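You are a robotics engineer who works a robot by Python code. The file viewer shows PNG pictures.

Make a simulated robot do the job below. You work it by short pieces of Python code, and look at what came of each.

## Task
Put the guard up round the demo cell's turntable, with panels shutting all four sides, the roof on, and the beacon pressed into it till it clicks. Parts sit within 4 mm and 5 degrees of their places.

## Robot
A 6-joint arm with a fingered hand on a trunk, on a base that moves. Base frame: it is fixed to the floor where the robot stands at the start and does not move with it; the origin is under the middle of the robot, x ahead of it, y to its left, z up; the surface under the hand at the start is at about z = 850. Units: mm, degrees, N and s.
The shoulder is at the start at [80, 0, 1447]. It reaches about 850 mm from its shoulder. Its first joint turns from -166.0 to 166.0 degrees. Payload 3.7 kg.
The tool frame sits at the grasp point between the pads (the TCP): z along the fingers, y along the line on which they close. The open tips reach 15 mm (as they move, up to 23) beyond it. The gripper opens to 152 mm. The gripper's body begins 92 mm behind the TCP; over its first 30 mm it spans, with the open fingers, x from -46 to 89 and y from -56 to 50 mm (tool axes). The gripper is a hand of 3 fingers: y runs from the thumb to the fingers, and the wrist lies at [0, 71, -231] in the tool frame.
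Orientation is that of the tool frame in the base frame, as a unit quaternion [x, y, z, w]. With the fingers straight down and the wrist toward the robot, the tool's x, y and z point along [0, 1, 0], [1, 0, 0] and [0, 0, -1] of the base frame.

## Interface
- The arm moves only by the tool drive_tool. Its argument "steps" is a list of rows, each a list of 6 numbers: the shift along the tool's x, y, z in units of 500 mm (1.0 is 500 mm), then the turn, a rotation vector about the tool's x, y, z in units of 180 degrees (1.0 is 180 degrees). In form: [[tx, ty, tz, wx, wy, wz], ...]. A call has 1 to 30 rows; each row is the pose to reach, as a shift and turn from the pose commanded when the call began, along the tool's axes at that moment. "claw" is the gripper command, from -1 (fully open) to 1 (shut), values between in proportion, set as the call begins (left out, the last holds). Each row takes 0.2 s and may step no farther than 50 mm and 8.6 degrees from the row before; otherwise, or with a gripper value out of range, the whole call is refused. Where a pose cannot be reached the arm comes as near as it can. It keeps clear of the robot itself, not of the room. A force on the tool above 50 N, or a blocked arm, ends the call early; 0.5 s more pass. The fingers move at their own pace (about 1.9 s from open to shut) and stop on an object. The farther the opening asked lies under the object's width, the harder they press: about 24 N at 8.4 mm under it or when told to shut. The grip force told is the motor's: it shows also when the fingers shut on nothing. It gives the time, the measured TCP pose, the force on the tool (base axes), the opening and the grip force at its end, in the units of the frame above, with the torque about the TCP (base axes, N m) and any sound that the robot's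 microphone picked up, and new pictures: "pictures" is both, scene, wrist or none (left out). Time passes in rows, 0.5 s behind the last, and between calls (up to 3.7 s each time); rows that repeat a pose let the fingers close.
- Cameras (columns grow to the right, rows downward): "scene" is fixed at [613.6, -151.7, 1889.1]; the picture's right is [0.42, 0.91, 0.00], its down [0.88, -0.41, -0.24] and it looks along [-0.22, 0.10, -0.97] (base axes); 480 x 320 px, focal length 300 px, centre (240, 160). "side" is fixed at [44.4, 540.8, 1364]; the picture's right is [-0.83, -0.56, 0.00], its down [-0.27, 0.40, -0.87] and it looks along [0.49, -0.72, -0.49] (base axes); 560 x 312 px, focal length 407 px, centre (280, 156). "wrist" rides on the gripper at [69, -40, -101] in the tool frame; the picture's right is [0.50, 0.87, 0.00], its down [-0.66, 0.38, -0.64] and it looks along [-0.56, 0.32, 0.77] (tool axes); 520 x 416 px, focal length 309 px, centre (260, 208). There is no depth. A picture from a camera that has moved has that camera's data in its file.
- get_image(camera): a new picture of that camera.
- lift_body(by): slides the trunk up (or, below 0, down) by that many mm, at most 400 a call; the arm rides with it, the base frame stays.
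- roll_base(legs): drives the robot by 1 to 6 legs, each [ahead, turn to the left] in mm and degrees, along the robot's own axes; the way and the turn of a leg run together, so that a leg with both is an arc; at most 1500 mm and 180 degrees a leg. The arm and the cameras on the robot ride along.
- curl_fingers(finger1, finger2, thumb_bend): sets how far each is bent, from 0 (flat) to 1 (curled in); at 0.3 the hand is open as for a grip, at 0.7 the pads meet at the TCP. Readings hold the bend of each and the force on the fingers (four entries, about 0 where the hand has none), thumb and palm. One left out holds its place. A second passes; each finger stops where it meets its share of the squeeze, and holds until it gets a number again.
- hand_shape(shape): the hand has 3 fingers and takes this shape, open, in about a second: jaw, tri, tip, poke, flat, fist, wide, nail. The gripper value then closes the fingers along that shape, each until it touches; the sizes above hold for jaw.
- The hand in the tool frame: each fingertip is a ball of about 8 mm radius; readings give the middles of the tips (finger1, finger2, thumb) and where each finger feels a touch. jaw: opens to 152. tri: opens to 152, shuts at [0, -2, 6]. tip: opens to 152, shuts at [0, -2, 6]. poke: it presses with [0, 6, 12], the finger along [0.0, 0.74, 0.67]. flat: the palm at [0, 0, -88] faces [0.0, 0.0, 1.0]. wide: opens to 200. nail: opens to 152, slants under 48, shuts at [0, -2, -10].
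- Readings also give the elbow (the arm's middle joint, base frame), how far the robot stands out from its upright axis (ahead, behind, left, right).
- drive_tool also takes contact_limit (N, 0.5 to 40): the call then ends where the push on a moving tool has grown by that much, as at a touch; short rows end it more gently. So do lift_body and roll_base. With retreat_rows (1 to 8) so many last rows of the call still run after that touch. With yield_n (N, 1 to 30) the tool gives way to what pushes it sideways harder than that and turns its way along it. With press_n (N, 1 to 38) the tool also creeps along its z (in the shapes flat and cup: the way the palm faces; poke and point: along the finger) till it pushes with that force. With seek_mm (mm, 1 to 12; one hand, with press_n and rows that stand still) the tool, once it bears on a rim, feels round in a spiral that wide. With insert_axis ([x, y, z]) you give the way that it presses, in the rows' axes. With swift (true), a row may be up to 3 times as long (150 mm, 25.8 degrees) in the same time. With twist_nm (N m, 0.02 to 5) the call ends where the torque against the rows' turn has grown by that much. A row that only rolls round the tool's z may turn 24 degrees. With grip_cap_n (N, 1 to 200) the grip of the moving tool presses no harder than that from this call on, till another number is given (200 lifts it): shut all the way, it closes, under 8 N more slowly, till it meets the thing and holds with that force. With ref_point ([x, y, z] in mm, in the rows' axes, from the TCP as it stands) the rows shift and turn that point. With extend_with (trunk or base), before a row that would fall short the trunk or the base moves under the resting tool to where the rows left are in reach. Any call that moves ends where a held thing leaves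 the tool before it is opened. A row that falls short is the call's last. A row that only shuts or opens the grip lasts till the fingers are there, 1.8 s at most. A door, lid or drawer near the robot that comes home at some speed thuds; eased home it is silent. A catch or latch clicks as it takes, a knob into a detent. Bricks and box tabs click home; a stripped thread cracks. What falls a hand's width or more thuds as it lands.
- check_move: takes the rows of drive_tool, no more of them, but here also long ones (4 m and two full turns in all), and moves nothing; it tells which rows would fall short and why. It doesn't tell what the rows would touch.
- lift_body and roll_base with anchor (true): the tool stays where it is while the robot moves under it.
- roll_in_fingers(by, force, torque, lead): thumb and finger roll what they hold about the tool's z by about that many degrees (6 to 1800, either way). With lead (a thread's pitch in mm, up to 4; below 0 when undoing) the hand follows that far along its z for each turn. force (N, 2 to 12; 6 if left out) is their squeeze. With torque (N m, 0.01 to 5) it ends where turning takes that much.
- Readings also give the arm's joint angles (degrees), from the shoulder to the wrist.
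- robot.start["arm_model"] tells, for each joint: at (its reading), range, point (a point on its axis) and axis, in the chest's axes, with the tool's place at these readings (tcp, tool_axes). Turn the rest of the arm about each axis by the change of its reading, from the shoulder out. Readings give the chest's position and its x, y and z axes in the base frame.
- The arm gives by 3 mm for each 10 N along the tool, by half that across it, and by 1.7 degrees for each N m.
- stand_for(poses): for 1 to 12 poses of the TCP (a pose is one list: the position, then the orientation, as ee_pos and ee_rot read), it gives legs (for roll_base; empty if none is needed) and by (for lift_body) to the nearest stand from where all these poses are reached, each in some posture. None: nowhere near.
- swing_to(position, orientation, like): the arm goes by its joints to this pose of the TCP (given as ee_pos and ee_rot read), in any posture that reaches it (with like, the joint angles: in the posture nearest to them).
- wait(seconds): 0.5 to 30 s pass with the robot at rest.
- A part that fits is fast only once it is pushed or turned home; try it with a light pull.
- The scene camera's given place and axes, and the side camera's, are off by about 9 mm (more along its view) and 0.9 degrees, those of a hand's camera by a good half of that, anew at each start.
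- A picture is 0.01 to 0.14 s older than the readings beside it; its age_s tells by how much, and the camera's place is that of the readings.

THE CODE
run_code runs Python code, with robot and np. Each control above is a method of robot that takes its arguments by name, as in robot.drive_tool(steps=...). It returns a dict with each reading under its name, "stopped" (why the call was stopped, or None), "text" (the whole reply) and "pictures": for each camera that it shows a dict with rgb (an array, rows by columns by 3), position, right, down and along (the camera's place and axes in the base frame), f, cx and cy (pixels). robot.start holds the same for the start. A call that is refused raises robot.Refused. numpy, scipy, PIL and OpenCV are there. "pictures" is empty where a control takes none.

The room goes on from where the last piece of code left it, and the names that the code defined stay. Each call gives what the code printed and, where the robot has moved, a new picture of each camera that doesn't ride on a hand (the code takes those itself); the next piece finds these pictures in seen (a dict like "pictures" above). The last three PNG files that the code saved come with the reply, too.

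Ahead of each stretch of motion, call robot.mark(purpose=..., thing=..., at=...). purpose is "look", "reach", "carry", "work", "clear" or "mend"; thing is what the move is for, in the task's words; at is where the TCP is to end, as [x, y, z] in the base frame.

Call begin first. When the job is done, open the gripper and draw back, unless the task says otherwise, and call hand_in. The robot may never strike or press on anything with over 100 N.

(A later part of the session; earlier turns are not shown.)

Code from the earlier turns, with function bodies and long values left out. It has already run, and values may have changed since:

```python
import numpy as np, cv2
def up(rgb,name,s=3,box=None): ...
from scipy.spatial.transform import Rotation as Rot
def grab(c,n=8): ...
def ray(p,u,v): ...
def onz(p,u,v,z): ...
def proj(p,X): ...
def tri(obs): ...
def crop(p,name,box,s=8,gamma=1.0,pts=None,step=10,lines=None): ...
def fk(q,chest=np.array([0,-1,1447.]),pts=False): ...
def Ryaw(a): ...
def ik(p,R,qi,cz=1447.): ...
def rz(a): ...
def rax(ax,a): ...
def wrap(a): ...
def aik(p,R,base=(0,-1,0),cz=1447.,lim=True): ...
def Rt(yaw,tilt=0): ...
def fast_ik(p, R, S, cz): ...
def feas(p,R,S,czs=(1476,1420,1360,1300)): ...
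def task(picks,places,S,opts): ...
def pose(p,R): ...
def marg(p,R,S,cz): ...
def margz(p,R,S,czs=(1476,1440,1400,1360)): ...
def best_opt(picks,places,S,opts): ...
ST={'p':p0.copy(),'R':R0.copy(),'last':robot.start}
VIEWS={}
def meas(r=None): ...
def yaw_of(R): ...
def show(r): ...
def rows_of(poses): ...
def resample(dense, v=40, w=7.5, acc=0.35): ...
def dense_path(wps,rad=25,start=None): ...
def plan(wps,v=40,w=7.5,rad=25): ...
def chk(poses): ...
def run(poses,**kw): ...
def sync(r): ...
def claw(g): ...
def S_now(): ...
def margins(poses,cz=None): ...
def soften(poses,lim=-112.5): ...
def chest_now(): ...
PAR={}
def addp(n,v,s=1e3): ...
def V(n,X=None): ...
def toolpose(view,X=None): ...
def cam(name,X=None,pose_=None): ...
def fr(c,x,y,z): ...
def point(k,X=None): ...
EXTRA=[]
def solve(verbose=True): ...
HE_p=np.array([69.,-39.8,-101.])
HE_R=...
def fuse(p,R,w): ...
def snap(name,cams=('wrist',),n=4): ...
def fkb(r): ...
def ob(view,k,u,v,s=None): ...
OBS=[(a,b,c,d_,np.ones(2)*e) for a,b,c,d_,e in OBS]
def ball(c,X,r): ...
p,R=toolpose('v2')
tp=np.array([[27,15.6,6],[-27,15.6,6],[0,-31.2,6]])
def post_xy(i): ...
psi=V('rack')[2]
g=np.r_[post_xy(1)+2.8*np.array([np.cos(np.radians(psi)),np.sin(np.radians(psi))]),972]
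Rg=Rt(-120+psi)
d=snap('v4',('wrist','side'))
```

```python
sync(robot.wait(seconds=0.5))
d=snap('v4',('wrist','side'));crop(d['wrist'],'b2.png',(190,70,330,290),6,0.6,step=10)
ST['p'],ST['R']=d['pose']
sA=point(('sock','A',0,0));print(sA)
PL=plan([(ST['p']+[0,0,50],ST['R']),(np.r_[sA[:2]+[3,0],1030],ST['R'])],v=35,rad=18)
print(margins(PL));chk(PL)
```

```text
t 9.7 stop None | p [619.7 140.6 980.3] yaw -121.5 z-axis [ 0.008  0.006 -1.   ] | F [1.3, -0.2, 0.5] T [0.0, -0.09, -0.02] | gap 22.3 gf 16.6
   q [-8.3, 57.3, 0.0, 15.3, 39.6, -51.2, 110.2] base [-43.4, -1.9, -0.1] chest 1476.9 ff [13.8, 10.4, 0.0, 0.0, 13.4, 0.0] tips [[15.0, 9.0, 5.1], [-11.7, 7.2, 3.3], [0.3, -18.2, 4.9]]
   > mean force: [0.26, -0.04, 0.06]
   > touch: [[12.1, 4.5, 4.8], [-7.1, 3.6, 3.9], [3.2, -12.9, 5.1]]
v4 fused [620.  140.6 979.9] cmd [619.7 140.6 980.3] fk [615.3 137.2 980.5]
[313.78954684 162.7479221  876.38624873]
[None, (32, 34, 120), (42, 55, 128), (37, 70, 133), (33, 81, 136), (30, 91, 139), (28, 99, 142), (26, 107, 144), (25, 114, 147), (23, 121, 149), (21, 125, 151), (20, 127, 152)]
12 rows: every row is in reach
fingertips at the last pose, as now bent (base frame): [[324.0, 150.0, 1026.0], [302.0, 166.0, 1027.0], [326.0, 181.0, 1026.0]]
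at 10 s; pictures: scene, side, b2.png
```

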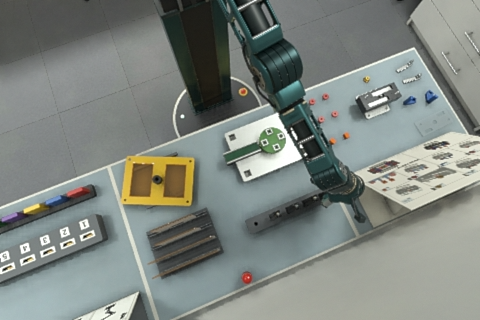

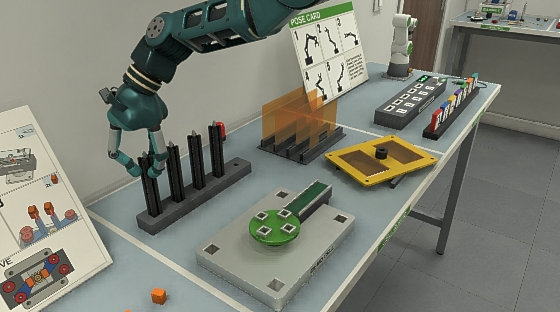

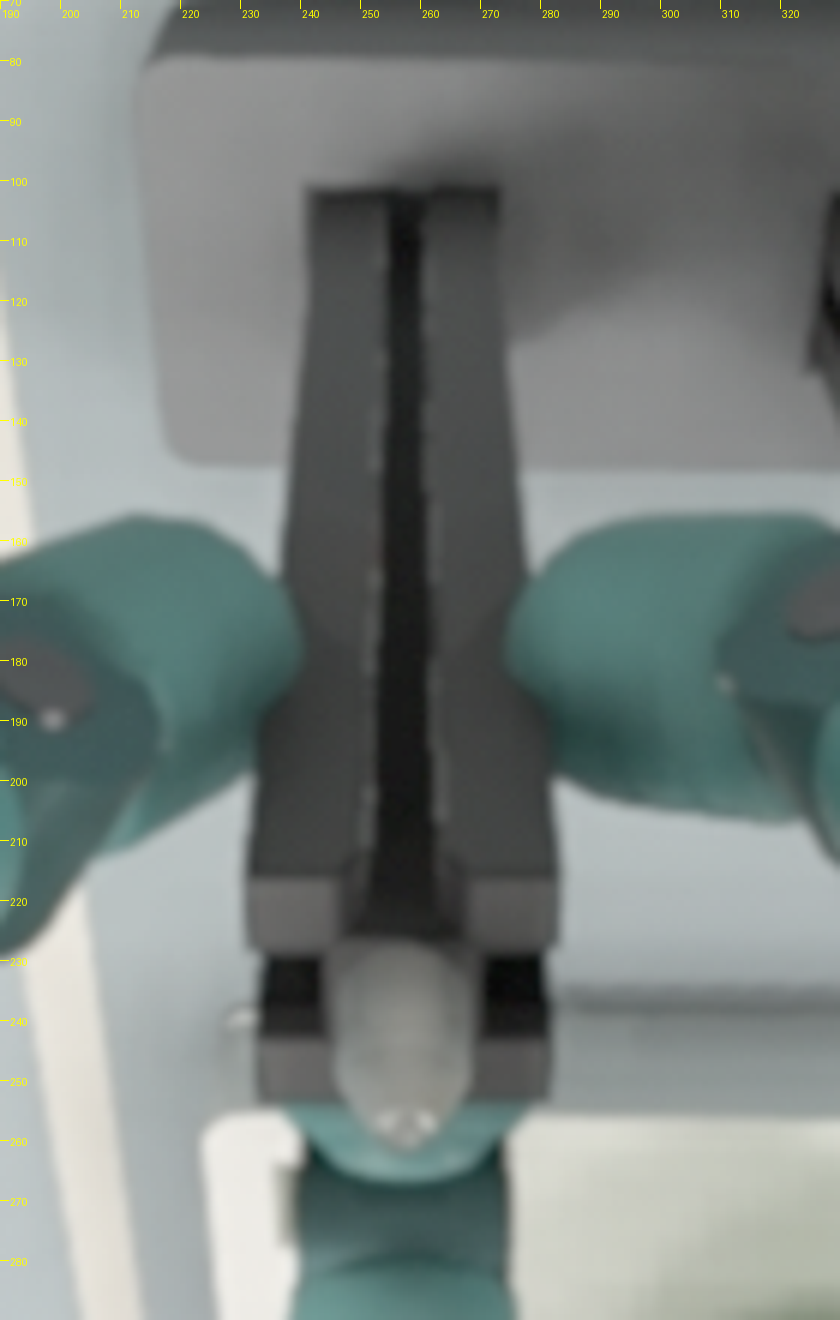

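```python
robot.mark(purpose='carry',thing='first post',at=[float(sA[0]+2),float(sA[1]),982])
p_=ST['p'].copy();R_=ST['R'].copy()
PL=plan([(p_+[0,0,32],R_)],v=16)[:-1]
PL+=resample(dense_path([(p_+[0,0,54],R_),(np.r_[sA[:2]+[12,0],1030],R_),(np.r_[sA[:2]+[2,0],1020],R_)],rad=18,start=PL[-1]),35,7)
print([p.round().tolist() for p,R in PL])
run(PL)
d=snap('v5',('wrist','side'));crop(d['wrist'],'b1.png',(190,50,330,290),5,0.7,step=10)
crop(d['side'],'b2.png',(220,140,340,312),6,0.8)
```

```text
[[620.0, 141.0, 985.0], [620.0, 141.0, 996.0], [620.0, 141.0, 1007.0], [620.0, 141.0, 1018.0], [607.0, 142.0, 1033.0], [575.0, 144.0, 1033.0], [542.0, 146.0, 1033.0], [510.0, 149.0, 1032.0], [477.0, 151.0, 1032.0], [444.0, 154.0, 1032.0], [412.0, 156.0, 1031.0], [379.0, 159.0, 1031.0], [347.0, 161.0, 1030.0], [324.0, 163.0, 1027.0], [316.0, 163.0, 1020.0]]
t 13.2 stop None | p [ 317.3  164.4 1020.7] yaw -121.6 z-axis [ 0.008 -0.002 -1.   ] | F [-0.7, -0.2, -0.7] T [0.03, -0.01, 0.01] | gap 21.3 gf 24.6
   q [-23.9, -2.0, 0.0, 126.0, 21.2, -89.1, 151.7] base [-43.4, -1.9, -0.1] chest 1476.1 ff [23.8, 10.4, 0.0, 0.0, 24.4, 0.1] tips [[15.0, 9.0, 5.1], [-9.1, 5.0, 3.1], [0.0, -17.1, 5.3]]
   > touch: [[11.8, 3.9, 5.1], [-5.1, 3.8, 3.5], [2.3, -12.3, 5.3]]
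v5 fused [ 316.9  165.  1020.1] cmd [ 315.8  162.7 1020. ] fk [ 313.   162.8 1020.7]
at 13 s; pictures: scene, side, b1.png, b2.png
```

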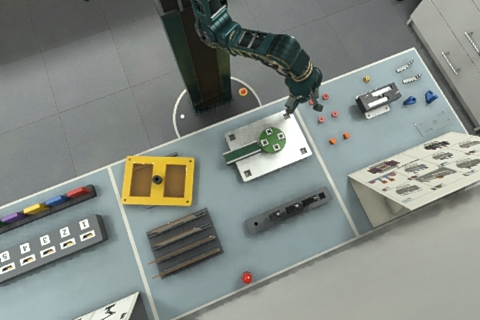

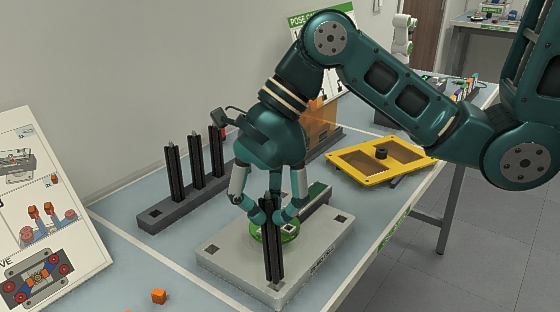

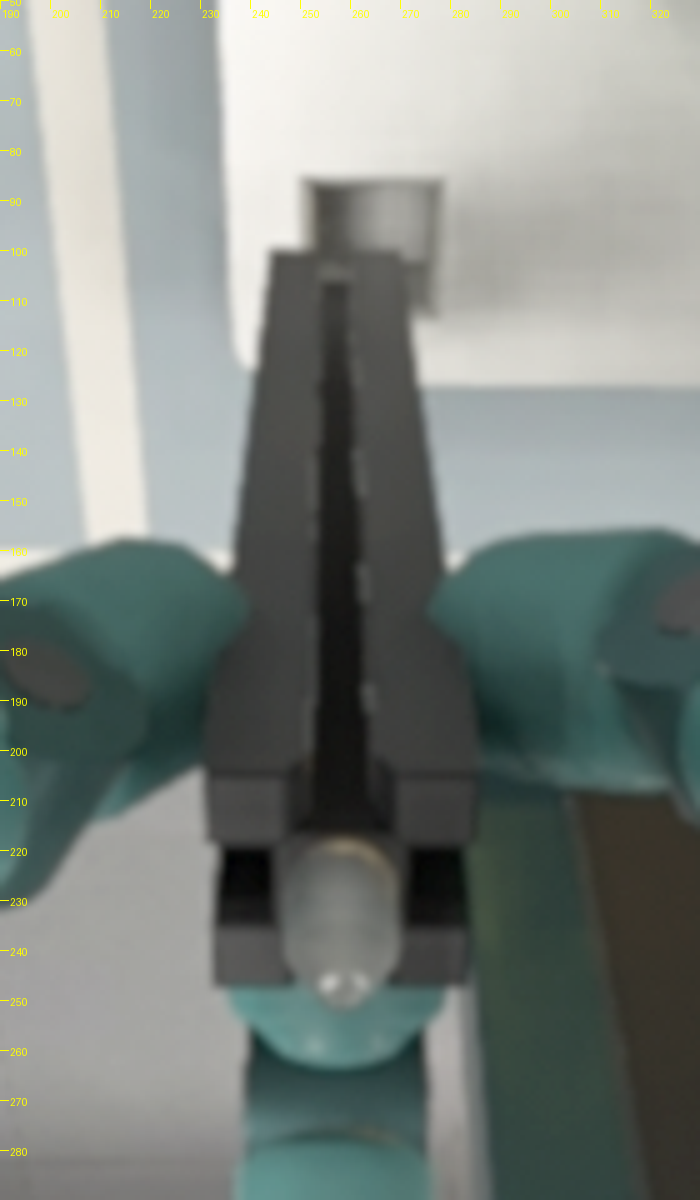

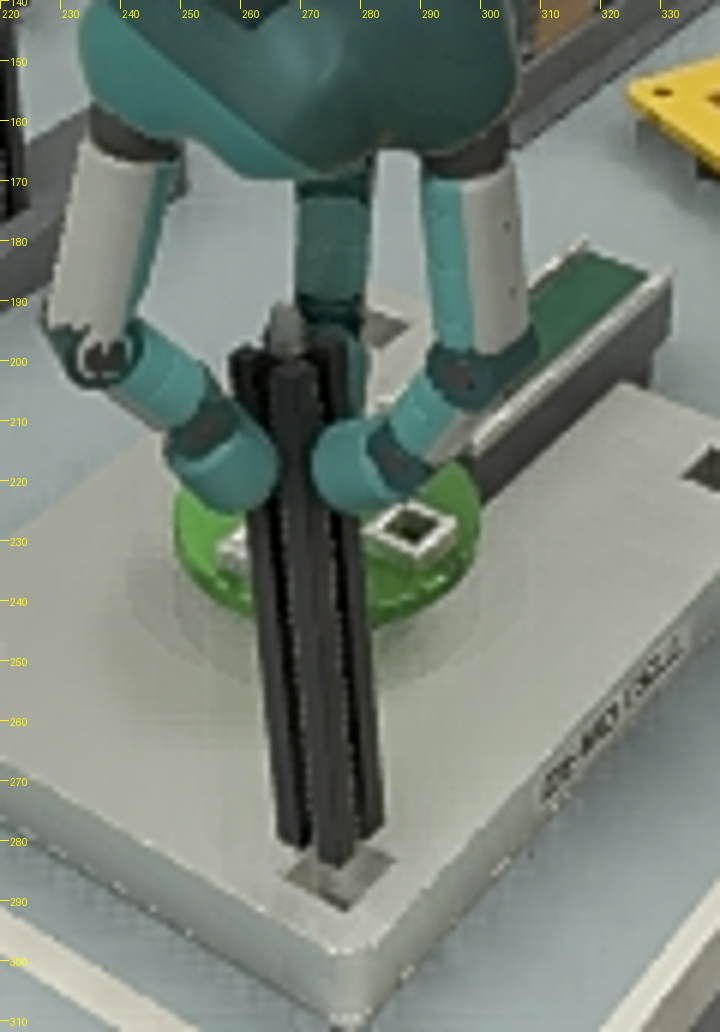

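```python
for k,u,v in [(('rsock',1,1,1),243,102.2),(('rsock',1,1,-1),274.7,102),(('rsock',2,1,1),329.2,103),(('rsock',2,1,-1),361.5,103),(('rsock',2,-1,1),325.7,131.5),(('rtop',1,1,1),229.8,221.5),(('rtop',1,1,-1),280.2,221.3),(('rtop',1,-1,1),231.5,256.2),(('rtop',1,-1,-1),279,256.2),('n3',334.5,324.2)]: ob('v3',k,u,v)
for k,u,v in [(('A',1,1),250.2,85.4),(('A',1,-1),279.2,85.8),(('A',-1,-1),278.2,114)]: ob('v5',('sock',)+k,u,v)
addp('plen',140,6);addp('bw',9.5,1)
def body(n,X=None):
    d=V(n,X);return d[:3],Rot.from_euler('ZYX',[d[5],d[4],d[3]],degrees=True).as_matrix()
def postpt(n,sx,sy,lev):
    def f(X):
        p,R=body(n,X);w=V('bw' if lev=='b' else 'pw',X)[0]
        return p+R@np.array([sx*w,sy*w,{'t':0,'b':-V('plen',X)[0],'p':V('pin',X)[0]}[lev]])
    return ('fn',f)
addp('h5',[320,165,1037,0,4,-2])
for k,u,v in [((1,1,'t'),231,205),((1,-1,'t'),285.4,204.4),((-1,1,'t'),232.6,247.4),((-1,-1,'t'),284,247.4),((1,1,'b'),243.8,100),((1,-1,'b'),270.2,100)]: ob('v5',postpt('h5',*k),u,v)
for k,u,v in [((0,0,'p'),267.2,190.3),((-1,1,'b'),276.2,284.7),((1,1,'b'),266.2,280),((-1,-1,'b'),284.2,278.3),((1,1,'t'),258,198.6),((-1,-1,'t'),277,196.8)]: ob('side',postpt('h5',*k),u,v,0.5)
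solve(['he','cell','zp','rack','zr','zt','pw','sw','h5','plen','bw','d_v5','d_v3'])
print('bottom',point(postpt('h5',0,0,'b')),'socket',point(('sock','A',0,0)),'tool',toolpose('v5')[0])
d=VIEWS['v5'];w=grab('wrist',4)
crop(w,'b1.png',(225,70,295,130),14,1.0,step=10);crop(w,'b3.png',(190,50,330,290),5,0.7,step=10)
crop(grab('side',8),'b2.png',(255,260,295,300),20,0.8,step=5)
```

```text
he [ 5.48 -1.97 -3.31  0.67  0.01 -0.32] +- [0.85 0.55 1.06 0.13 0.15 0.15]
cell [380.03  54.4   -1.65] +- [0.78 0.71 0.18]
zp [876.83] +- [1.18]
sw [11.17] +- [0.15]
rack [617.48 142.27  -1.55] +- [0.82 0.65 0.19]
zr [874.52] +- [1.16]
zt [998.18] +- [1.19]
pw [9.79] +- [0.06]
d_v3 [-0.23  0.26 -0.39  0.    0.01  0.01] +- [0.62 0.59 0.64 0.08 0.08 0.09]
d_v5 [ 0.2   0.74 -0.48  0.03 -0.01 -0.01] +- [0.72 0.8  0.82 0.1  0.1  0.1 ]
plen [143.96] +- [0.88]
bw [9.76] +- [0.2]
h5 [ 3.24310e+02  1.64990e+02  1.03986e+03  7.90000e-01  5.63000e+00
 -1.55000e+00] +- [1.03 0.78 1.19 0.17 0.2  0.49]
  res ('v2', ('sock', 'D', 1, 1)) [ 0.2 -1.3]
cost 41.82709085575668 115
bottom [310.26049903 167.35032882 896.60763474] socket [313.10351033 161.38234566 876.83477061] tool [ 317.11329947  165.79000534 1019.66825312]
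at 13 s; pictures: b1.png, b3.png, b2.png
```

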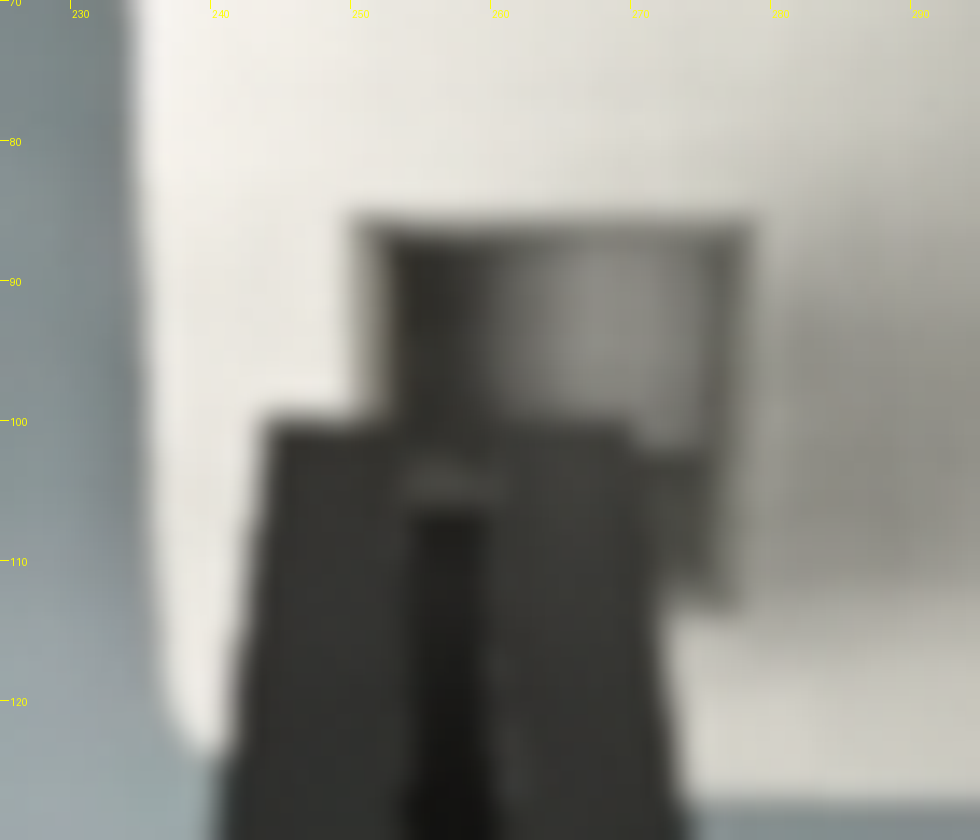

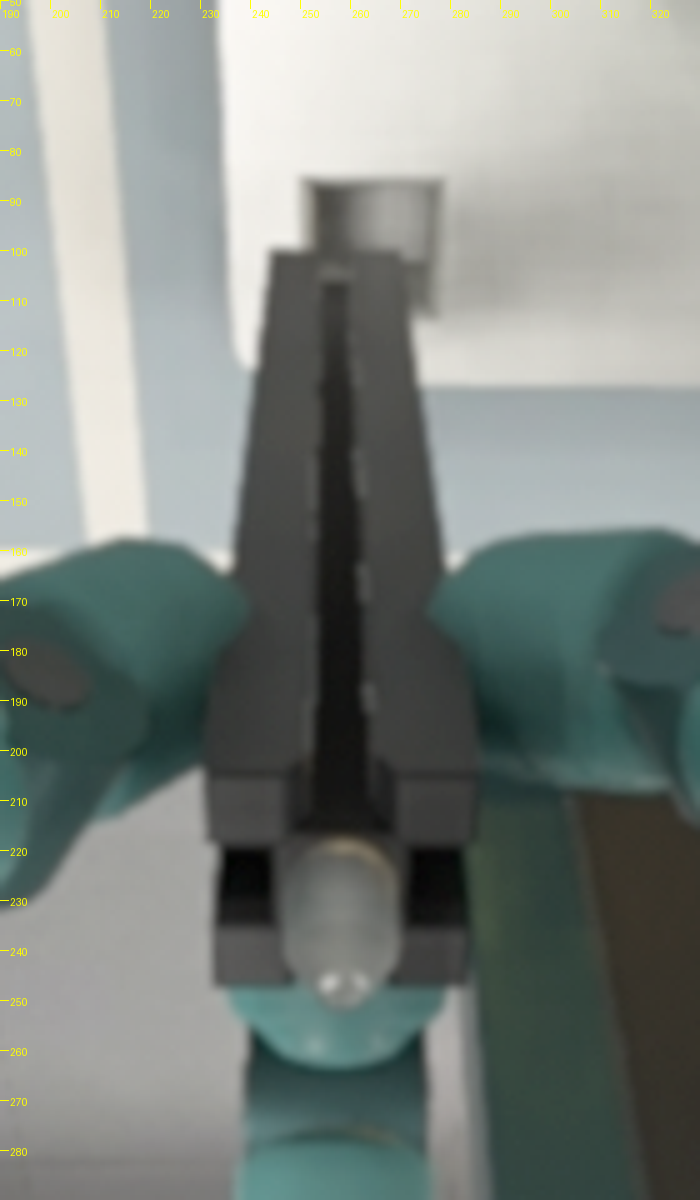

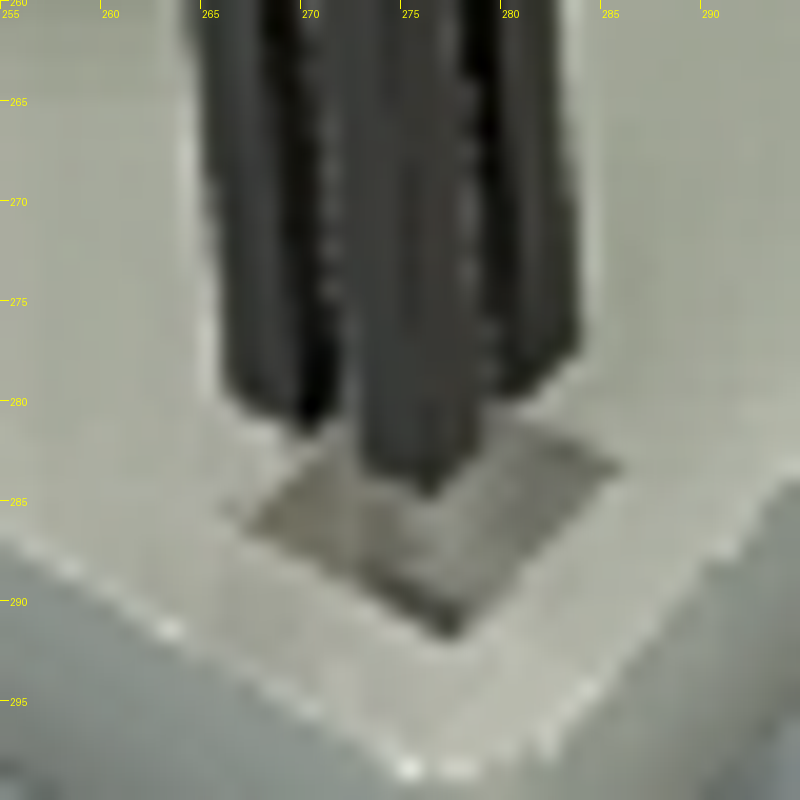

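```python
def tool_for(view,n,p_des,R_des):
    pt,Rt_=toolpose(view);pb,Rb=body(n);dR=R_des@Rb.T
    return p_des+dR@(pt-pb),dR@Rt_
ST['p'],ST['R']=toolpose('v5')
sA=point(('sock','A',0,0));L=V('plen')[0]
tp,tR=tool_for('v5','h5',sA+[0,0,L+5],rz(V('cell')[2]))
PL=plan([(tp,tR)],v=12,w=4);print(tp,margins(PL+[(tp-[0,0,30],tR)]));r=chk(PL+[(tp-[0,0,30],tR)])
if 'short' not in r['text']:
    run(PL)
    d=snap('v6',('wrist','side'))
    crop(d['wrist'],'b1.png',(225,70,295,130),14,1.0,step=10);crop(d['wrist'],'b3.png',(190,50,330,290),5,0.7,step=10)
    crop(d['side'],'b2.png',(250,190,300,300),10,0.8,step=5)
```

```text
[ 307.91196237  161.84798013 1004.98566299] [(21, 125, 151), (21, 126, 151), (20, 127, 150), (20, 127, 150), (24, 122, 148)]
5 rows: every row is in reach
fingertips at the last pose, as now bent (base frame): [[314.0, 146.0, 973.0], [296.0, 162.0, 973.0], [315.0, 176.0, 972.0]]
t 14.4 stop None | p [ 307.5  162.1 1007.4] yaw -121.5 z-axis [ 0.104 -0.015 -0.994] | F [-0.4, -0.3, -1.8] T [0.0, 0.02, 0.0] | gap 21.8 gf 24.5
   q [-26.9, -8.2, 0.0, 127.8, 17.2, -80.2, 149.7] base [-43.4, -1.9, -0.1] chest 1476.1 ff [25.2, 9.0, 0.0, 0.1, 25.7, 0.0] tips [[15.0, 9.0, 5.1], [-8.5, 5.0, 3.7], [0.0, -17.1, 5.3]]
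   > touch: [[12.7, 3.5, 4.9], [-5.1, 2.6, 3.9], [2.5, -13.5, 4.8]]
v6 fused [ 307.5  161.4 1006.1] cmd [ 307.9  161.8 1005. ] fk [ 303.5  159.2 1005.8]
at 14 s; pictures: scene, side, b1.png, b3.png, b2.png
```

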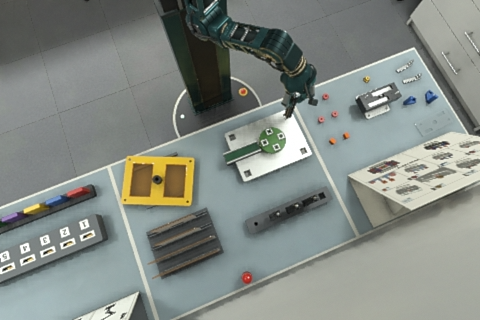

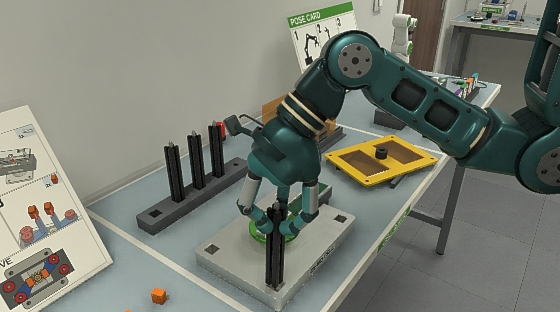

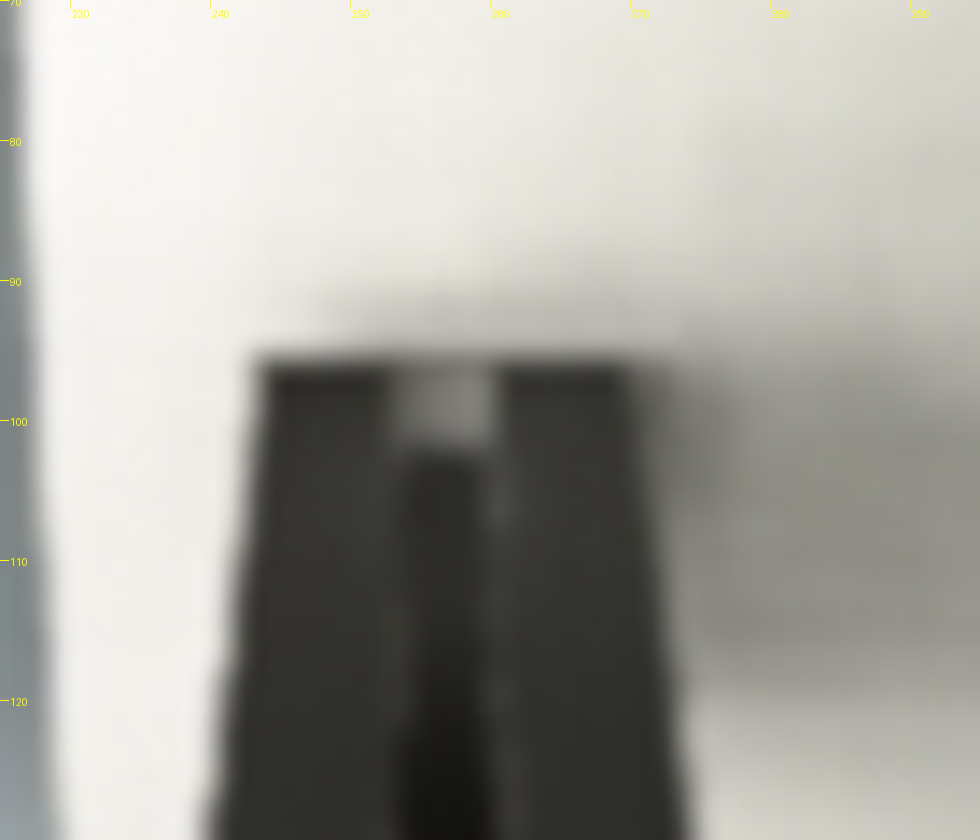

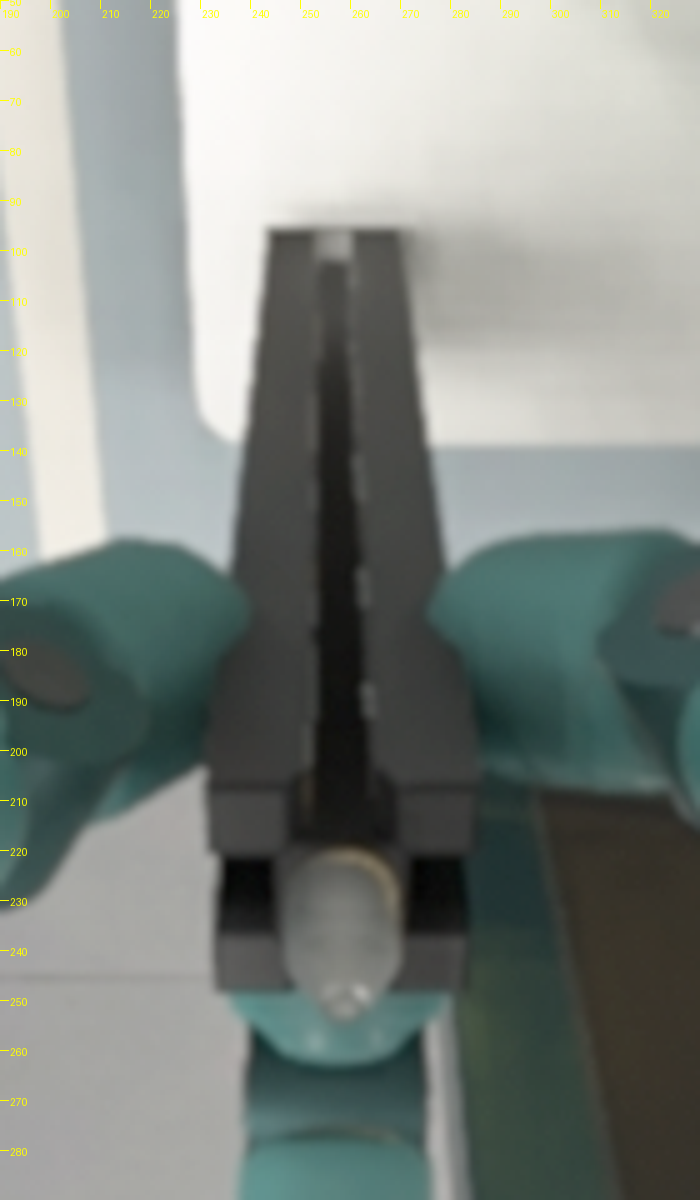

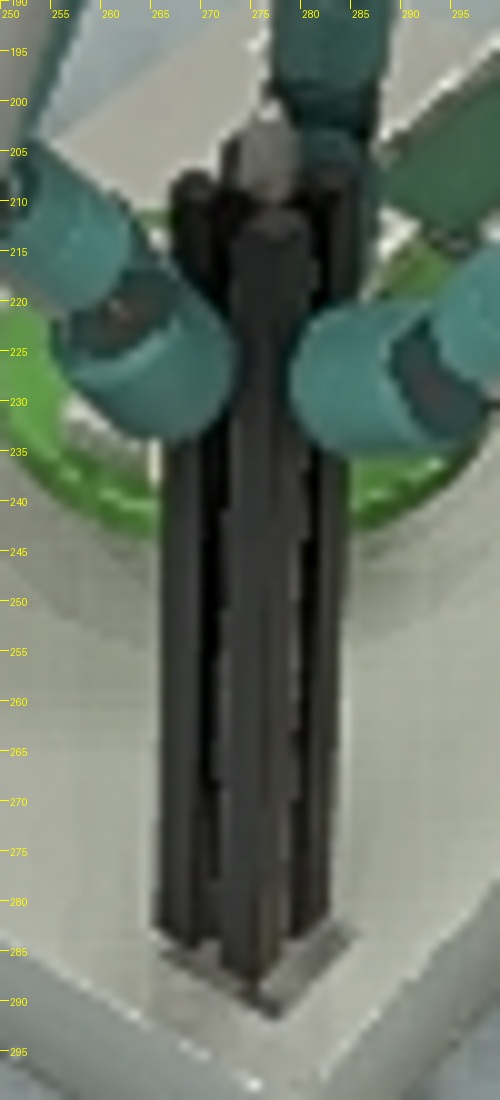

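```python
from scipy.ndimage import map_coordinates,gaussian_filter
def edge(img,a,b,w=3.0,n=None,ch=None):
    # sub-pixel edge near segment a-b (mean profile); returns shifted midpoint
    G=img['rgb'].astype(float);G=G.mean(2) if ch is None else G@np.array(ch)
    a=np.array(a,float);b=np.array(b,float);t=(b-a)/np.linalg.norm(b-a);nn=np.array([-t[1],t[0]])
    s=np.arange(-w-1,w+1.01,.1);pts=a+np.linspace(0,1,n or max(3,int(np.linalg.norm(b-a))))[:,None]*(b-a)
    Pp=pts[:,None,:]+s[None,:,None]*nn
    pr=map_coordinates(G,[Pp[...,1]-.5,Pp[...,0]-.5],order=3,mode='nearest').mean(0)
    g=np.abs(np.gradient(gaussian_filter(pr,4)));g[:10]=0;g[-10:]=0;i=g.argmax()
    return (a+b)/2+s[i]*nn,g[i]*10
addp('hxy',[90,125],5)
def cellxy(P_,X=None):
    c=V('cell',X);return rz(-c[2])[:2,:2]@(P_[:2]-c[:2])
def plate_edge(view,ax,sg,a,b,img=None):
    if view not in('scene','side') and 'd_'+view not in PAR: addp('d_'+view,[0]*6,np.array([1.,1.,1.,.1,.1,.1]))
    (u,v),g=edge(img or VIEWS[view]['wrist'],a,b);print('edge',view,ax,sg,round(u,1),round(v,1),round(g))
    EXTRA.append(lambda X:(sg*cellxy(onz(cam(view,X),u,v,V('zp',X)[0]),X)[ax]-V('hxy',X)[ax])/0.3)
plate_edge('v5',0,-1,(285,127),(320,127));plate_edge('v5',1,1,(233.5,55),(234.5,80));plate_edge('v5',1,1,(235.2,95),(236.2,115))
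plate_edge('v6',0,-1,(285,139),(320,139));plate_edge('v6',1,1,(225.5,55),(226.8,80));plate_edge('v6',1,1,(227.7,100),(229,125))
plate_edge('v2',0,1,(245,206.5),(275,206.4));plate_edge('v2',0,1,(320,206.2),(355,206));plate_edge('v2',1,1,(235,214),(236.8,238))
addp('h6',[314,161,1026,0,-1,-2])
for k,u,v in [((1,1,'t'),231.2,207.2),((1,-1,'t'),285.4,206.4),((-1,1,'t'),232.8,248.4),((-1,-1,'t'),283.8,248.2),((1,1,'b'),243.2,95.5),((1,-1,'b'),270.0,95.5)]: ob('v6',postpt('h6',*k),u,v)
for k,u,v in [((0,0,'p'),276.7,201.2),((-1,1,'b'),275.3,289.2),((1,1,'b'),265.2,283),((-1,-1,'b'),283,282.2),((1,1,'t'),266.9,208.8),((-1,-1,'t'),286.2,207.8)]: ob('side',postpt('h6',*k),u,v,0.5)
solve(['he','cell','zp','hxy','sw','h5','h6','plen','d_v5','d_v6'])
print('bottom',point(postpt('h6',0,0,'b')),'socket',point(('sock','A',0,0)),'tool',toolpose('v6')[0])
```

```text
edge v5 0 -1 302.5 127.1 25
edge v5 1 1 234.3 67.5 47
edge v5 1 1 235.9 105.0 40
edge v6 0 -1 302.5 139.0 21
edge v6 1 1 226.2 67.5 51
edge v6 1 1 228.4 112.5 46
edge v2 0 1 260.0 206.6 44
edge v2 0 1 337.5 206.5 30
edge v2 1 1 235.7 226.0 39
he [ 5.29 -1.97 -3.29  0.68  0.04 -0.38] +- [0.81 0.54 1.04 0.13 0.14 0.13]
cell [379.95  54.1   -1.61] +- [0.73 0.6  0.16]
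zp [877.01] +- [1.17]
sw [11.18] +- [0.15]
d_v5 [ 0.23  0.33 -0.26  0.02 -0.01 -0.01] +- [0.62 0.65 0.74 0.09 0.09 0.1 ]
plen [144.17] +- [0.72]
h5 [ 3.24280e+02  1.64620e+02  1.04017e+03  7.90000e-01  5.68000e+00
 -1.50000e+00] +- [0.96 0.66 1.15 0.17 0.2  0.48]
hxy [ 92.81 128.12] +- [0.28 0.29]
d_v6 [-0.    0.63 -0.58  0.02 -0.01  0.  ] +- [0.64 0.65 0.75 0.09 0.09 0.1 ]
h6 [ 3.11490e+02  1.61510e+02  1.02587e+03  3.00000e-01 -1.60000e+00
 -1.46000e+00] +- [0.95 0.66 1.16 0.17 0.19 0.48]
cost 46.56803136369658 127
bottom [315.54362936 162.1629002  881.76284158] socket [312.95495723 161.0372042  877.00857288] tool [ 307.48257126  161.98327004 1005.55560958]
at 14 s; pictures: none, as the robot has not moved
```

```python
ST['p'],ST['R']=toolpose('v6')
sA=point(('sock','A',0,0));L=V('plen')[0]
tp,tR=tool_for('v6','h6',sA+[-0.4,0,L+3],rz(V('cell')[2]))
run(plan([(tp,tR)],v=10,w=4))
d=snap('v7',('wrist','side'))
addp('d_v7',[0]*6,np.array([1.,1.,1.,.1,.1,.1]))
crop(d['wrist'],'b1.png',(220,80,295,145),12,1.0,step=10)
crop(d['side'],'b2.png',(255,260,295,300),20,0.8,step=5)
print(edge(d['wrist'],(245,96),(252,96),5),edge(d['wrist'],(285,139),(320,139),5),edge(d['wrist'],(227.7,100),(229,125),5),edge(d['wrist'],(243,100),(241.5,115)))
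```

```text
t 15.3 stop None | p [ 307.3  163.4 1005.7] yaw -121.9 z-axis [ 0.078 -0.016 -0.997] | F [0.3, -0.4, -1.8] T [0.01, 0.01, -0.01] | gap 21.9 gf 24.3
   q [-26.5, -7.2, 0.0, 127.1, 17.7, -81.8, 150.3] base [-43.4, -1.9, -0.1] chest 1476.1 ff [25.5, 7.6, 0.0, 0.0, 26.1, 0.0] tips [[15.0, 9.0, 5.1], [-9.4, 6.1, 3.9], [0.0, -17.1, 5.3]]
   > touch: [[12.1, 4.0, 5.3], [-4.6, 3.6, 4.1], [1.8, -13.6, 5.5]]
v7 fused [ 307.5  162.  1005.1] cmd [ 308.   161.4 1004. ] fk [ 303.3  159.4 1005.2]
(array([248.5,  91.8]), np.float64(49.55300702623262)) (array([302.5, 135.3]), np.float64(24.65294294827501)) (array([227.95053971, 112.52077194]), np.float64(43.60389191698715)) (array([242.25, 107.5 ]), np.float64(70.89345402432627))
at 15 s; pictures: scene, side, b1.png, b2.png
```

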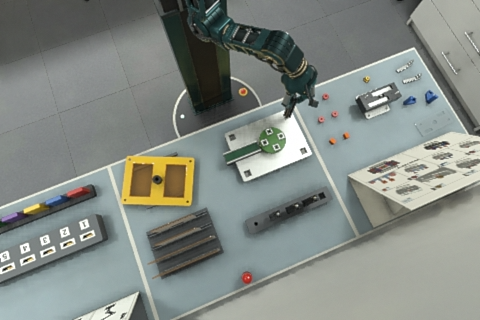

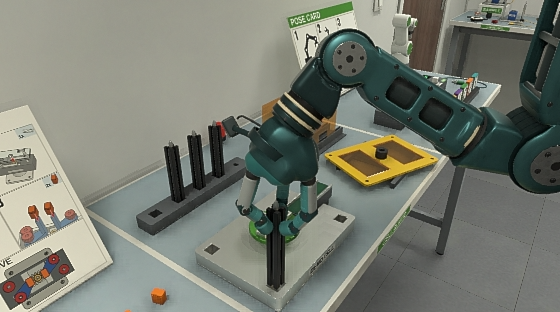

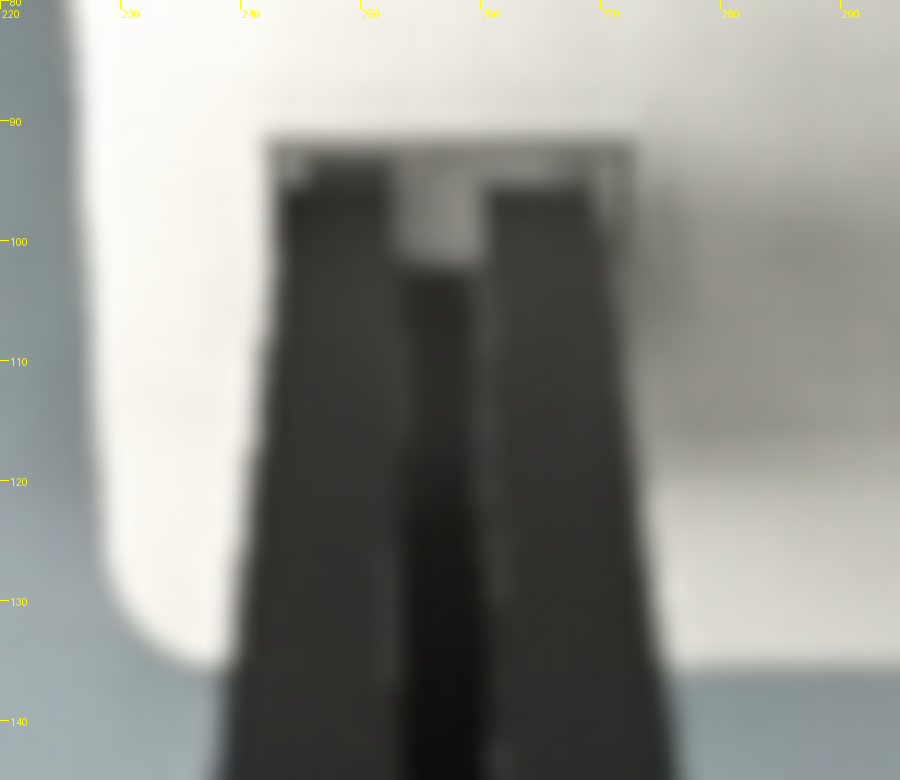

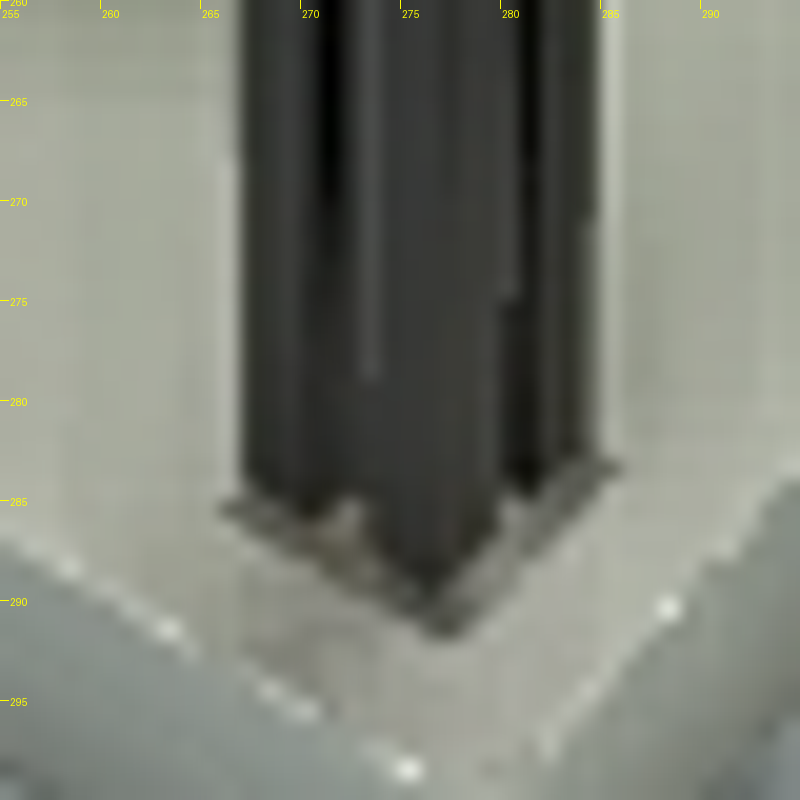

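```python
robot.mark(purpose='carry',thing='first post',at=[308,161,980])
p_=ST['p'].copy();R_=ST['R'].copy()
run([(p_+[0,-0.6,-z],R_) for z in [2,5,10,15,20,24,27,30]],contact_limit=7)
d=snap('v8',('wrist','side'))
crop(d['wrist'],'b1.png',(190,50,330,290),4,0.7,step=10)
crop(d['side'],'b2.png',(240,190,310,300),8,0.8,step=5)
```

```text
t 17.8 stop stopped in row 8: the force on the tool changed by as much as was asked; the commanded pose now lies on the row's line, as far along as the tool got | p [307.7 161.  979.5] yaw -121.8 z-axis [ 0.081 -0.015 -0.997] | F [0.6, -0.1, 0.7] T [-0.01, 0.0, -0.01] | gap 22.1 gf 24.0
   q [-26.2, -9.1, 0.0, 122.8, 18.3, -75.6, 148.0] base [-43.4, -1.9, -0.1] chest 1476.1 ff [26.5, 7.5, 0.1, 0.0, 26.7, 0.0] tips [[15.0, 9.0, 5.1], [-9.4, 6.1, 3.9], [0.3, -17.2, 4.2]]
   > touch: [[11.5, 3.9, 4.6], [-4.7, 3.4, 3.7], [1.6, -13.7, 3.8]]
   > stopped in row 8: the force on the tool changed by as much as was asked; the commanded pose now lies on the row's line, as far along as the tool got
v8 fused [307.5 160.5 978.9] cmd [307.7 161.  979.5] fk [303.5 158.2 979.2]
at 18 s; pictures: scene, side, b1.png, b2.png
```

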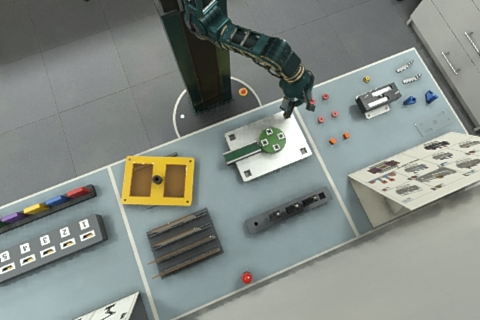

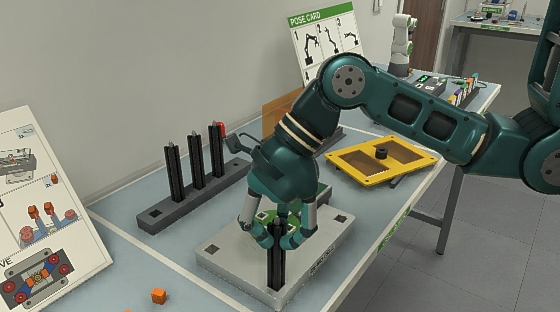

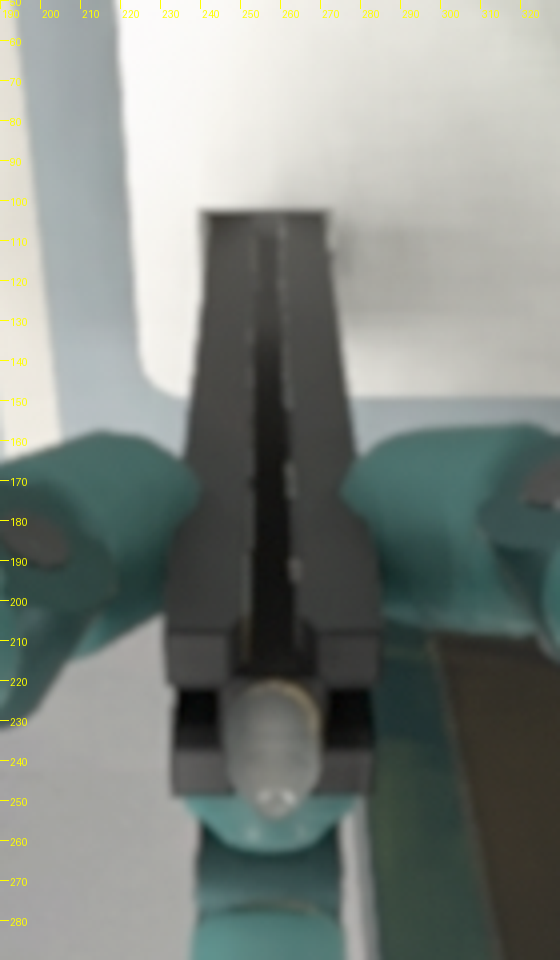

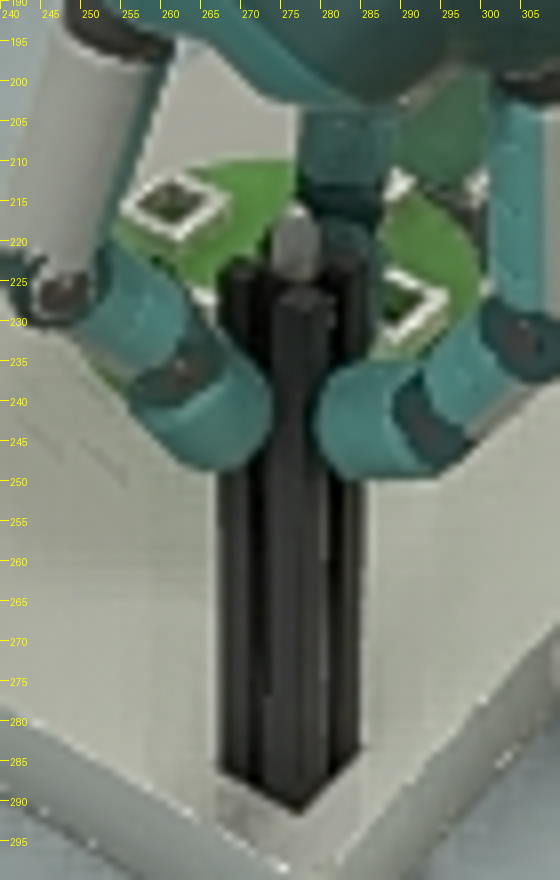

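```python
def newview(n):
    if 'd_'+n not in PAR: addp('d_'+n,[0]*6,np.array([1.,1.,1.,.1,.1,.1]))
def go(PL,**kw):
    r=robot.check_move(steps=rows_of(PL))
    if 'short' in r['text']: print(r['text'],margins(PL));raise RuntimeError('reach')
    return run(PL,**kw)
ST['p'],ST['R']=VIEWS['v8']['pose']
psi=V('rack')[2];Rg=Rt(-135+psi);g=np.r_[post_xy(4),975]-2.0*Rg[:,1]
p_=ST['p'].copy();R_=ST['R'].copy()
robot.mark(purpose='clear',thing='first post',at=(p_+[0,0,60]).tolist())
PL=[(p_,R_)]+plan([(p_+[0,0,68],R_),(g+[0,0,72],Rg),(g,Rg)],v=42,rad=28)
print(margins(PL),len(PL))
robot.mark(purpose='reach',thing='second post',at=g.tolist())
go(PL,claw=claw(46))
d=snap('v9',('wrist','side'))
newview('v9');c=cam('v9')
crop(d['wrist'],'b1.png',(130,60,420,330),4,0.7,step=20,pts=[proj(c,point((k,4,a,b))) for k in('rtop','rsock') for a in(1,-1) for b in(1,-1)])
```

```text
[(24, 122, 148), (23, 124, 149), (18, 129, 151), (16, 131, 150), (21, 126, 147), (21, 120, 144), (22, 114, 142), (23, 106, 139), (24, 98, 137), (27, 88, 135), (31, 77, 132), (36, 64, 129), (45, 48, 123), (38, 40, 119), (32, 34, 116)] 15
t 22.2 stop None | p [611.3 -36.2 973.7] yaw -136.4 z-axis [-0.009 -0.011 -1.   ] | F [-0.2, -0.1, 0.4] T [-0.01, 0.02, 0.0] | gap 46.1 gf 0.1
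   q [9.0, 46.2, 0.0, 38.2, 34.4, -62.7, 117.2] base [-43.4, -1.9, -0.1] chest 1476.1 ff [0.0, 0.0, 0.1, 0.0, 0.0, 0.1] tips [[26.1, 14.5, 6.6], [-27.7, 15.6, 5.7], [0.3, -31.0, 6.2]]
v9 fused [612.3 -37.1 972.9] cmd [614.1 -36.2 975. ] fk [606.8 -39.1 973.3]
at 22 s; pictures: scene, side, b1.png
```

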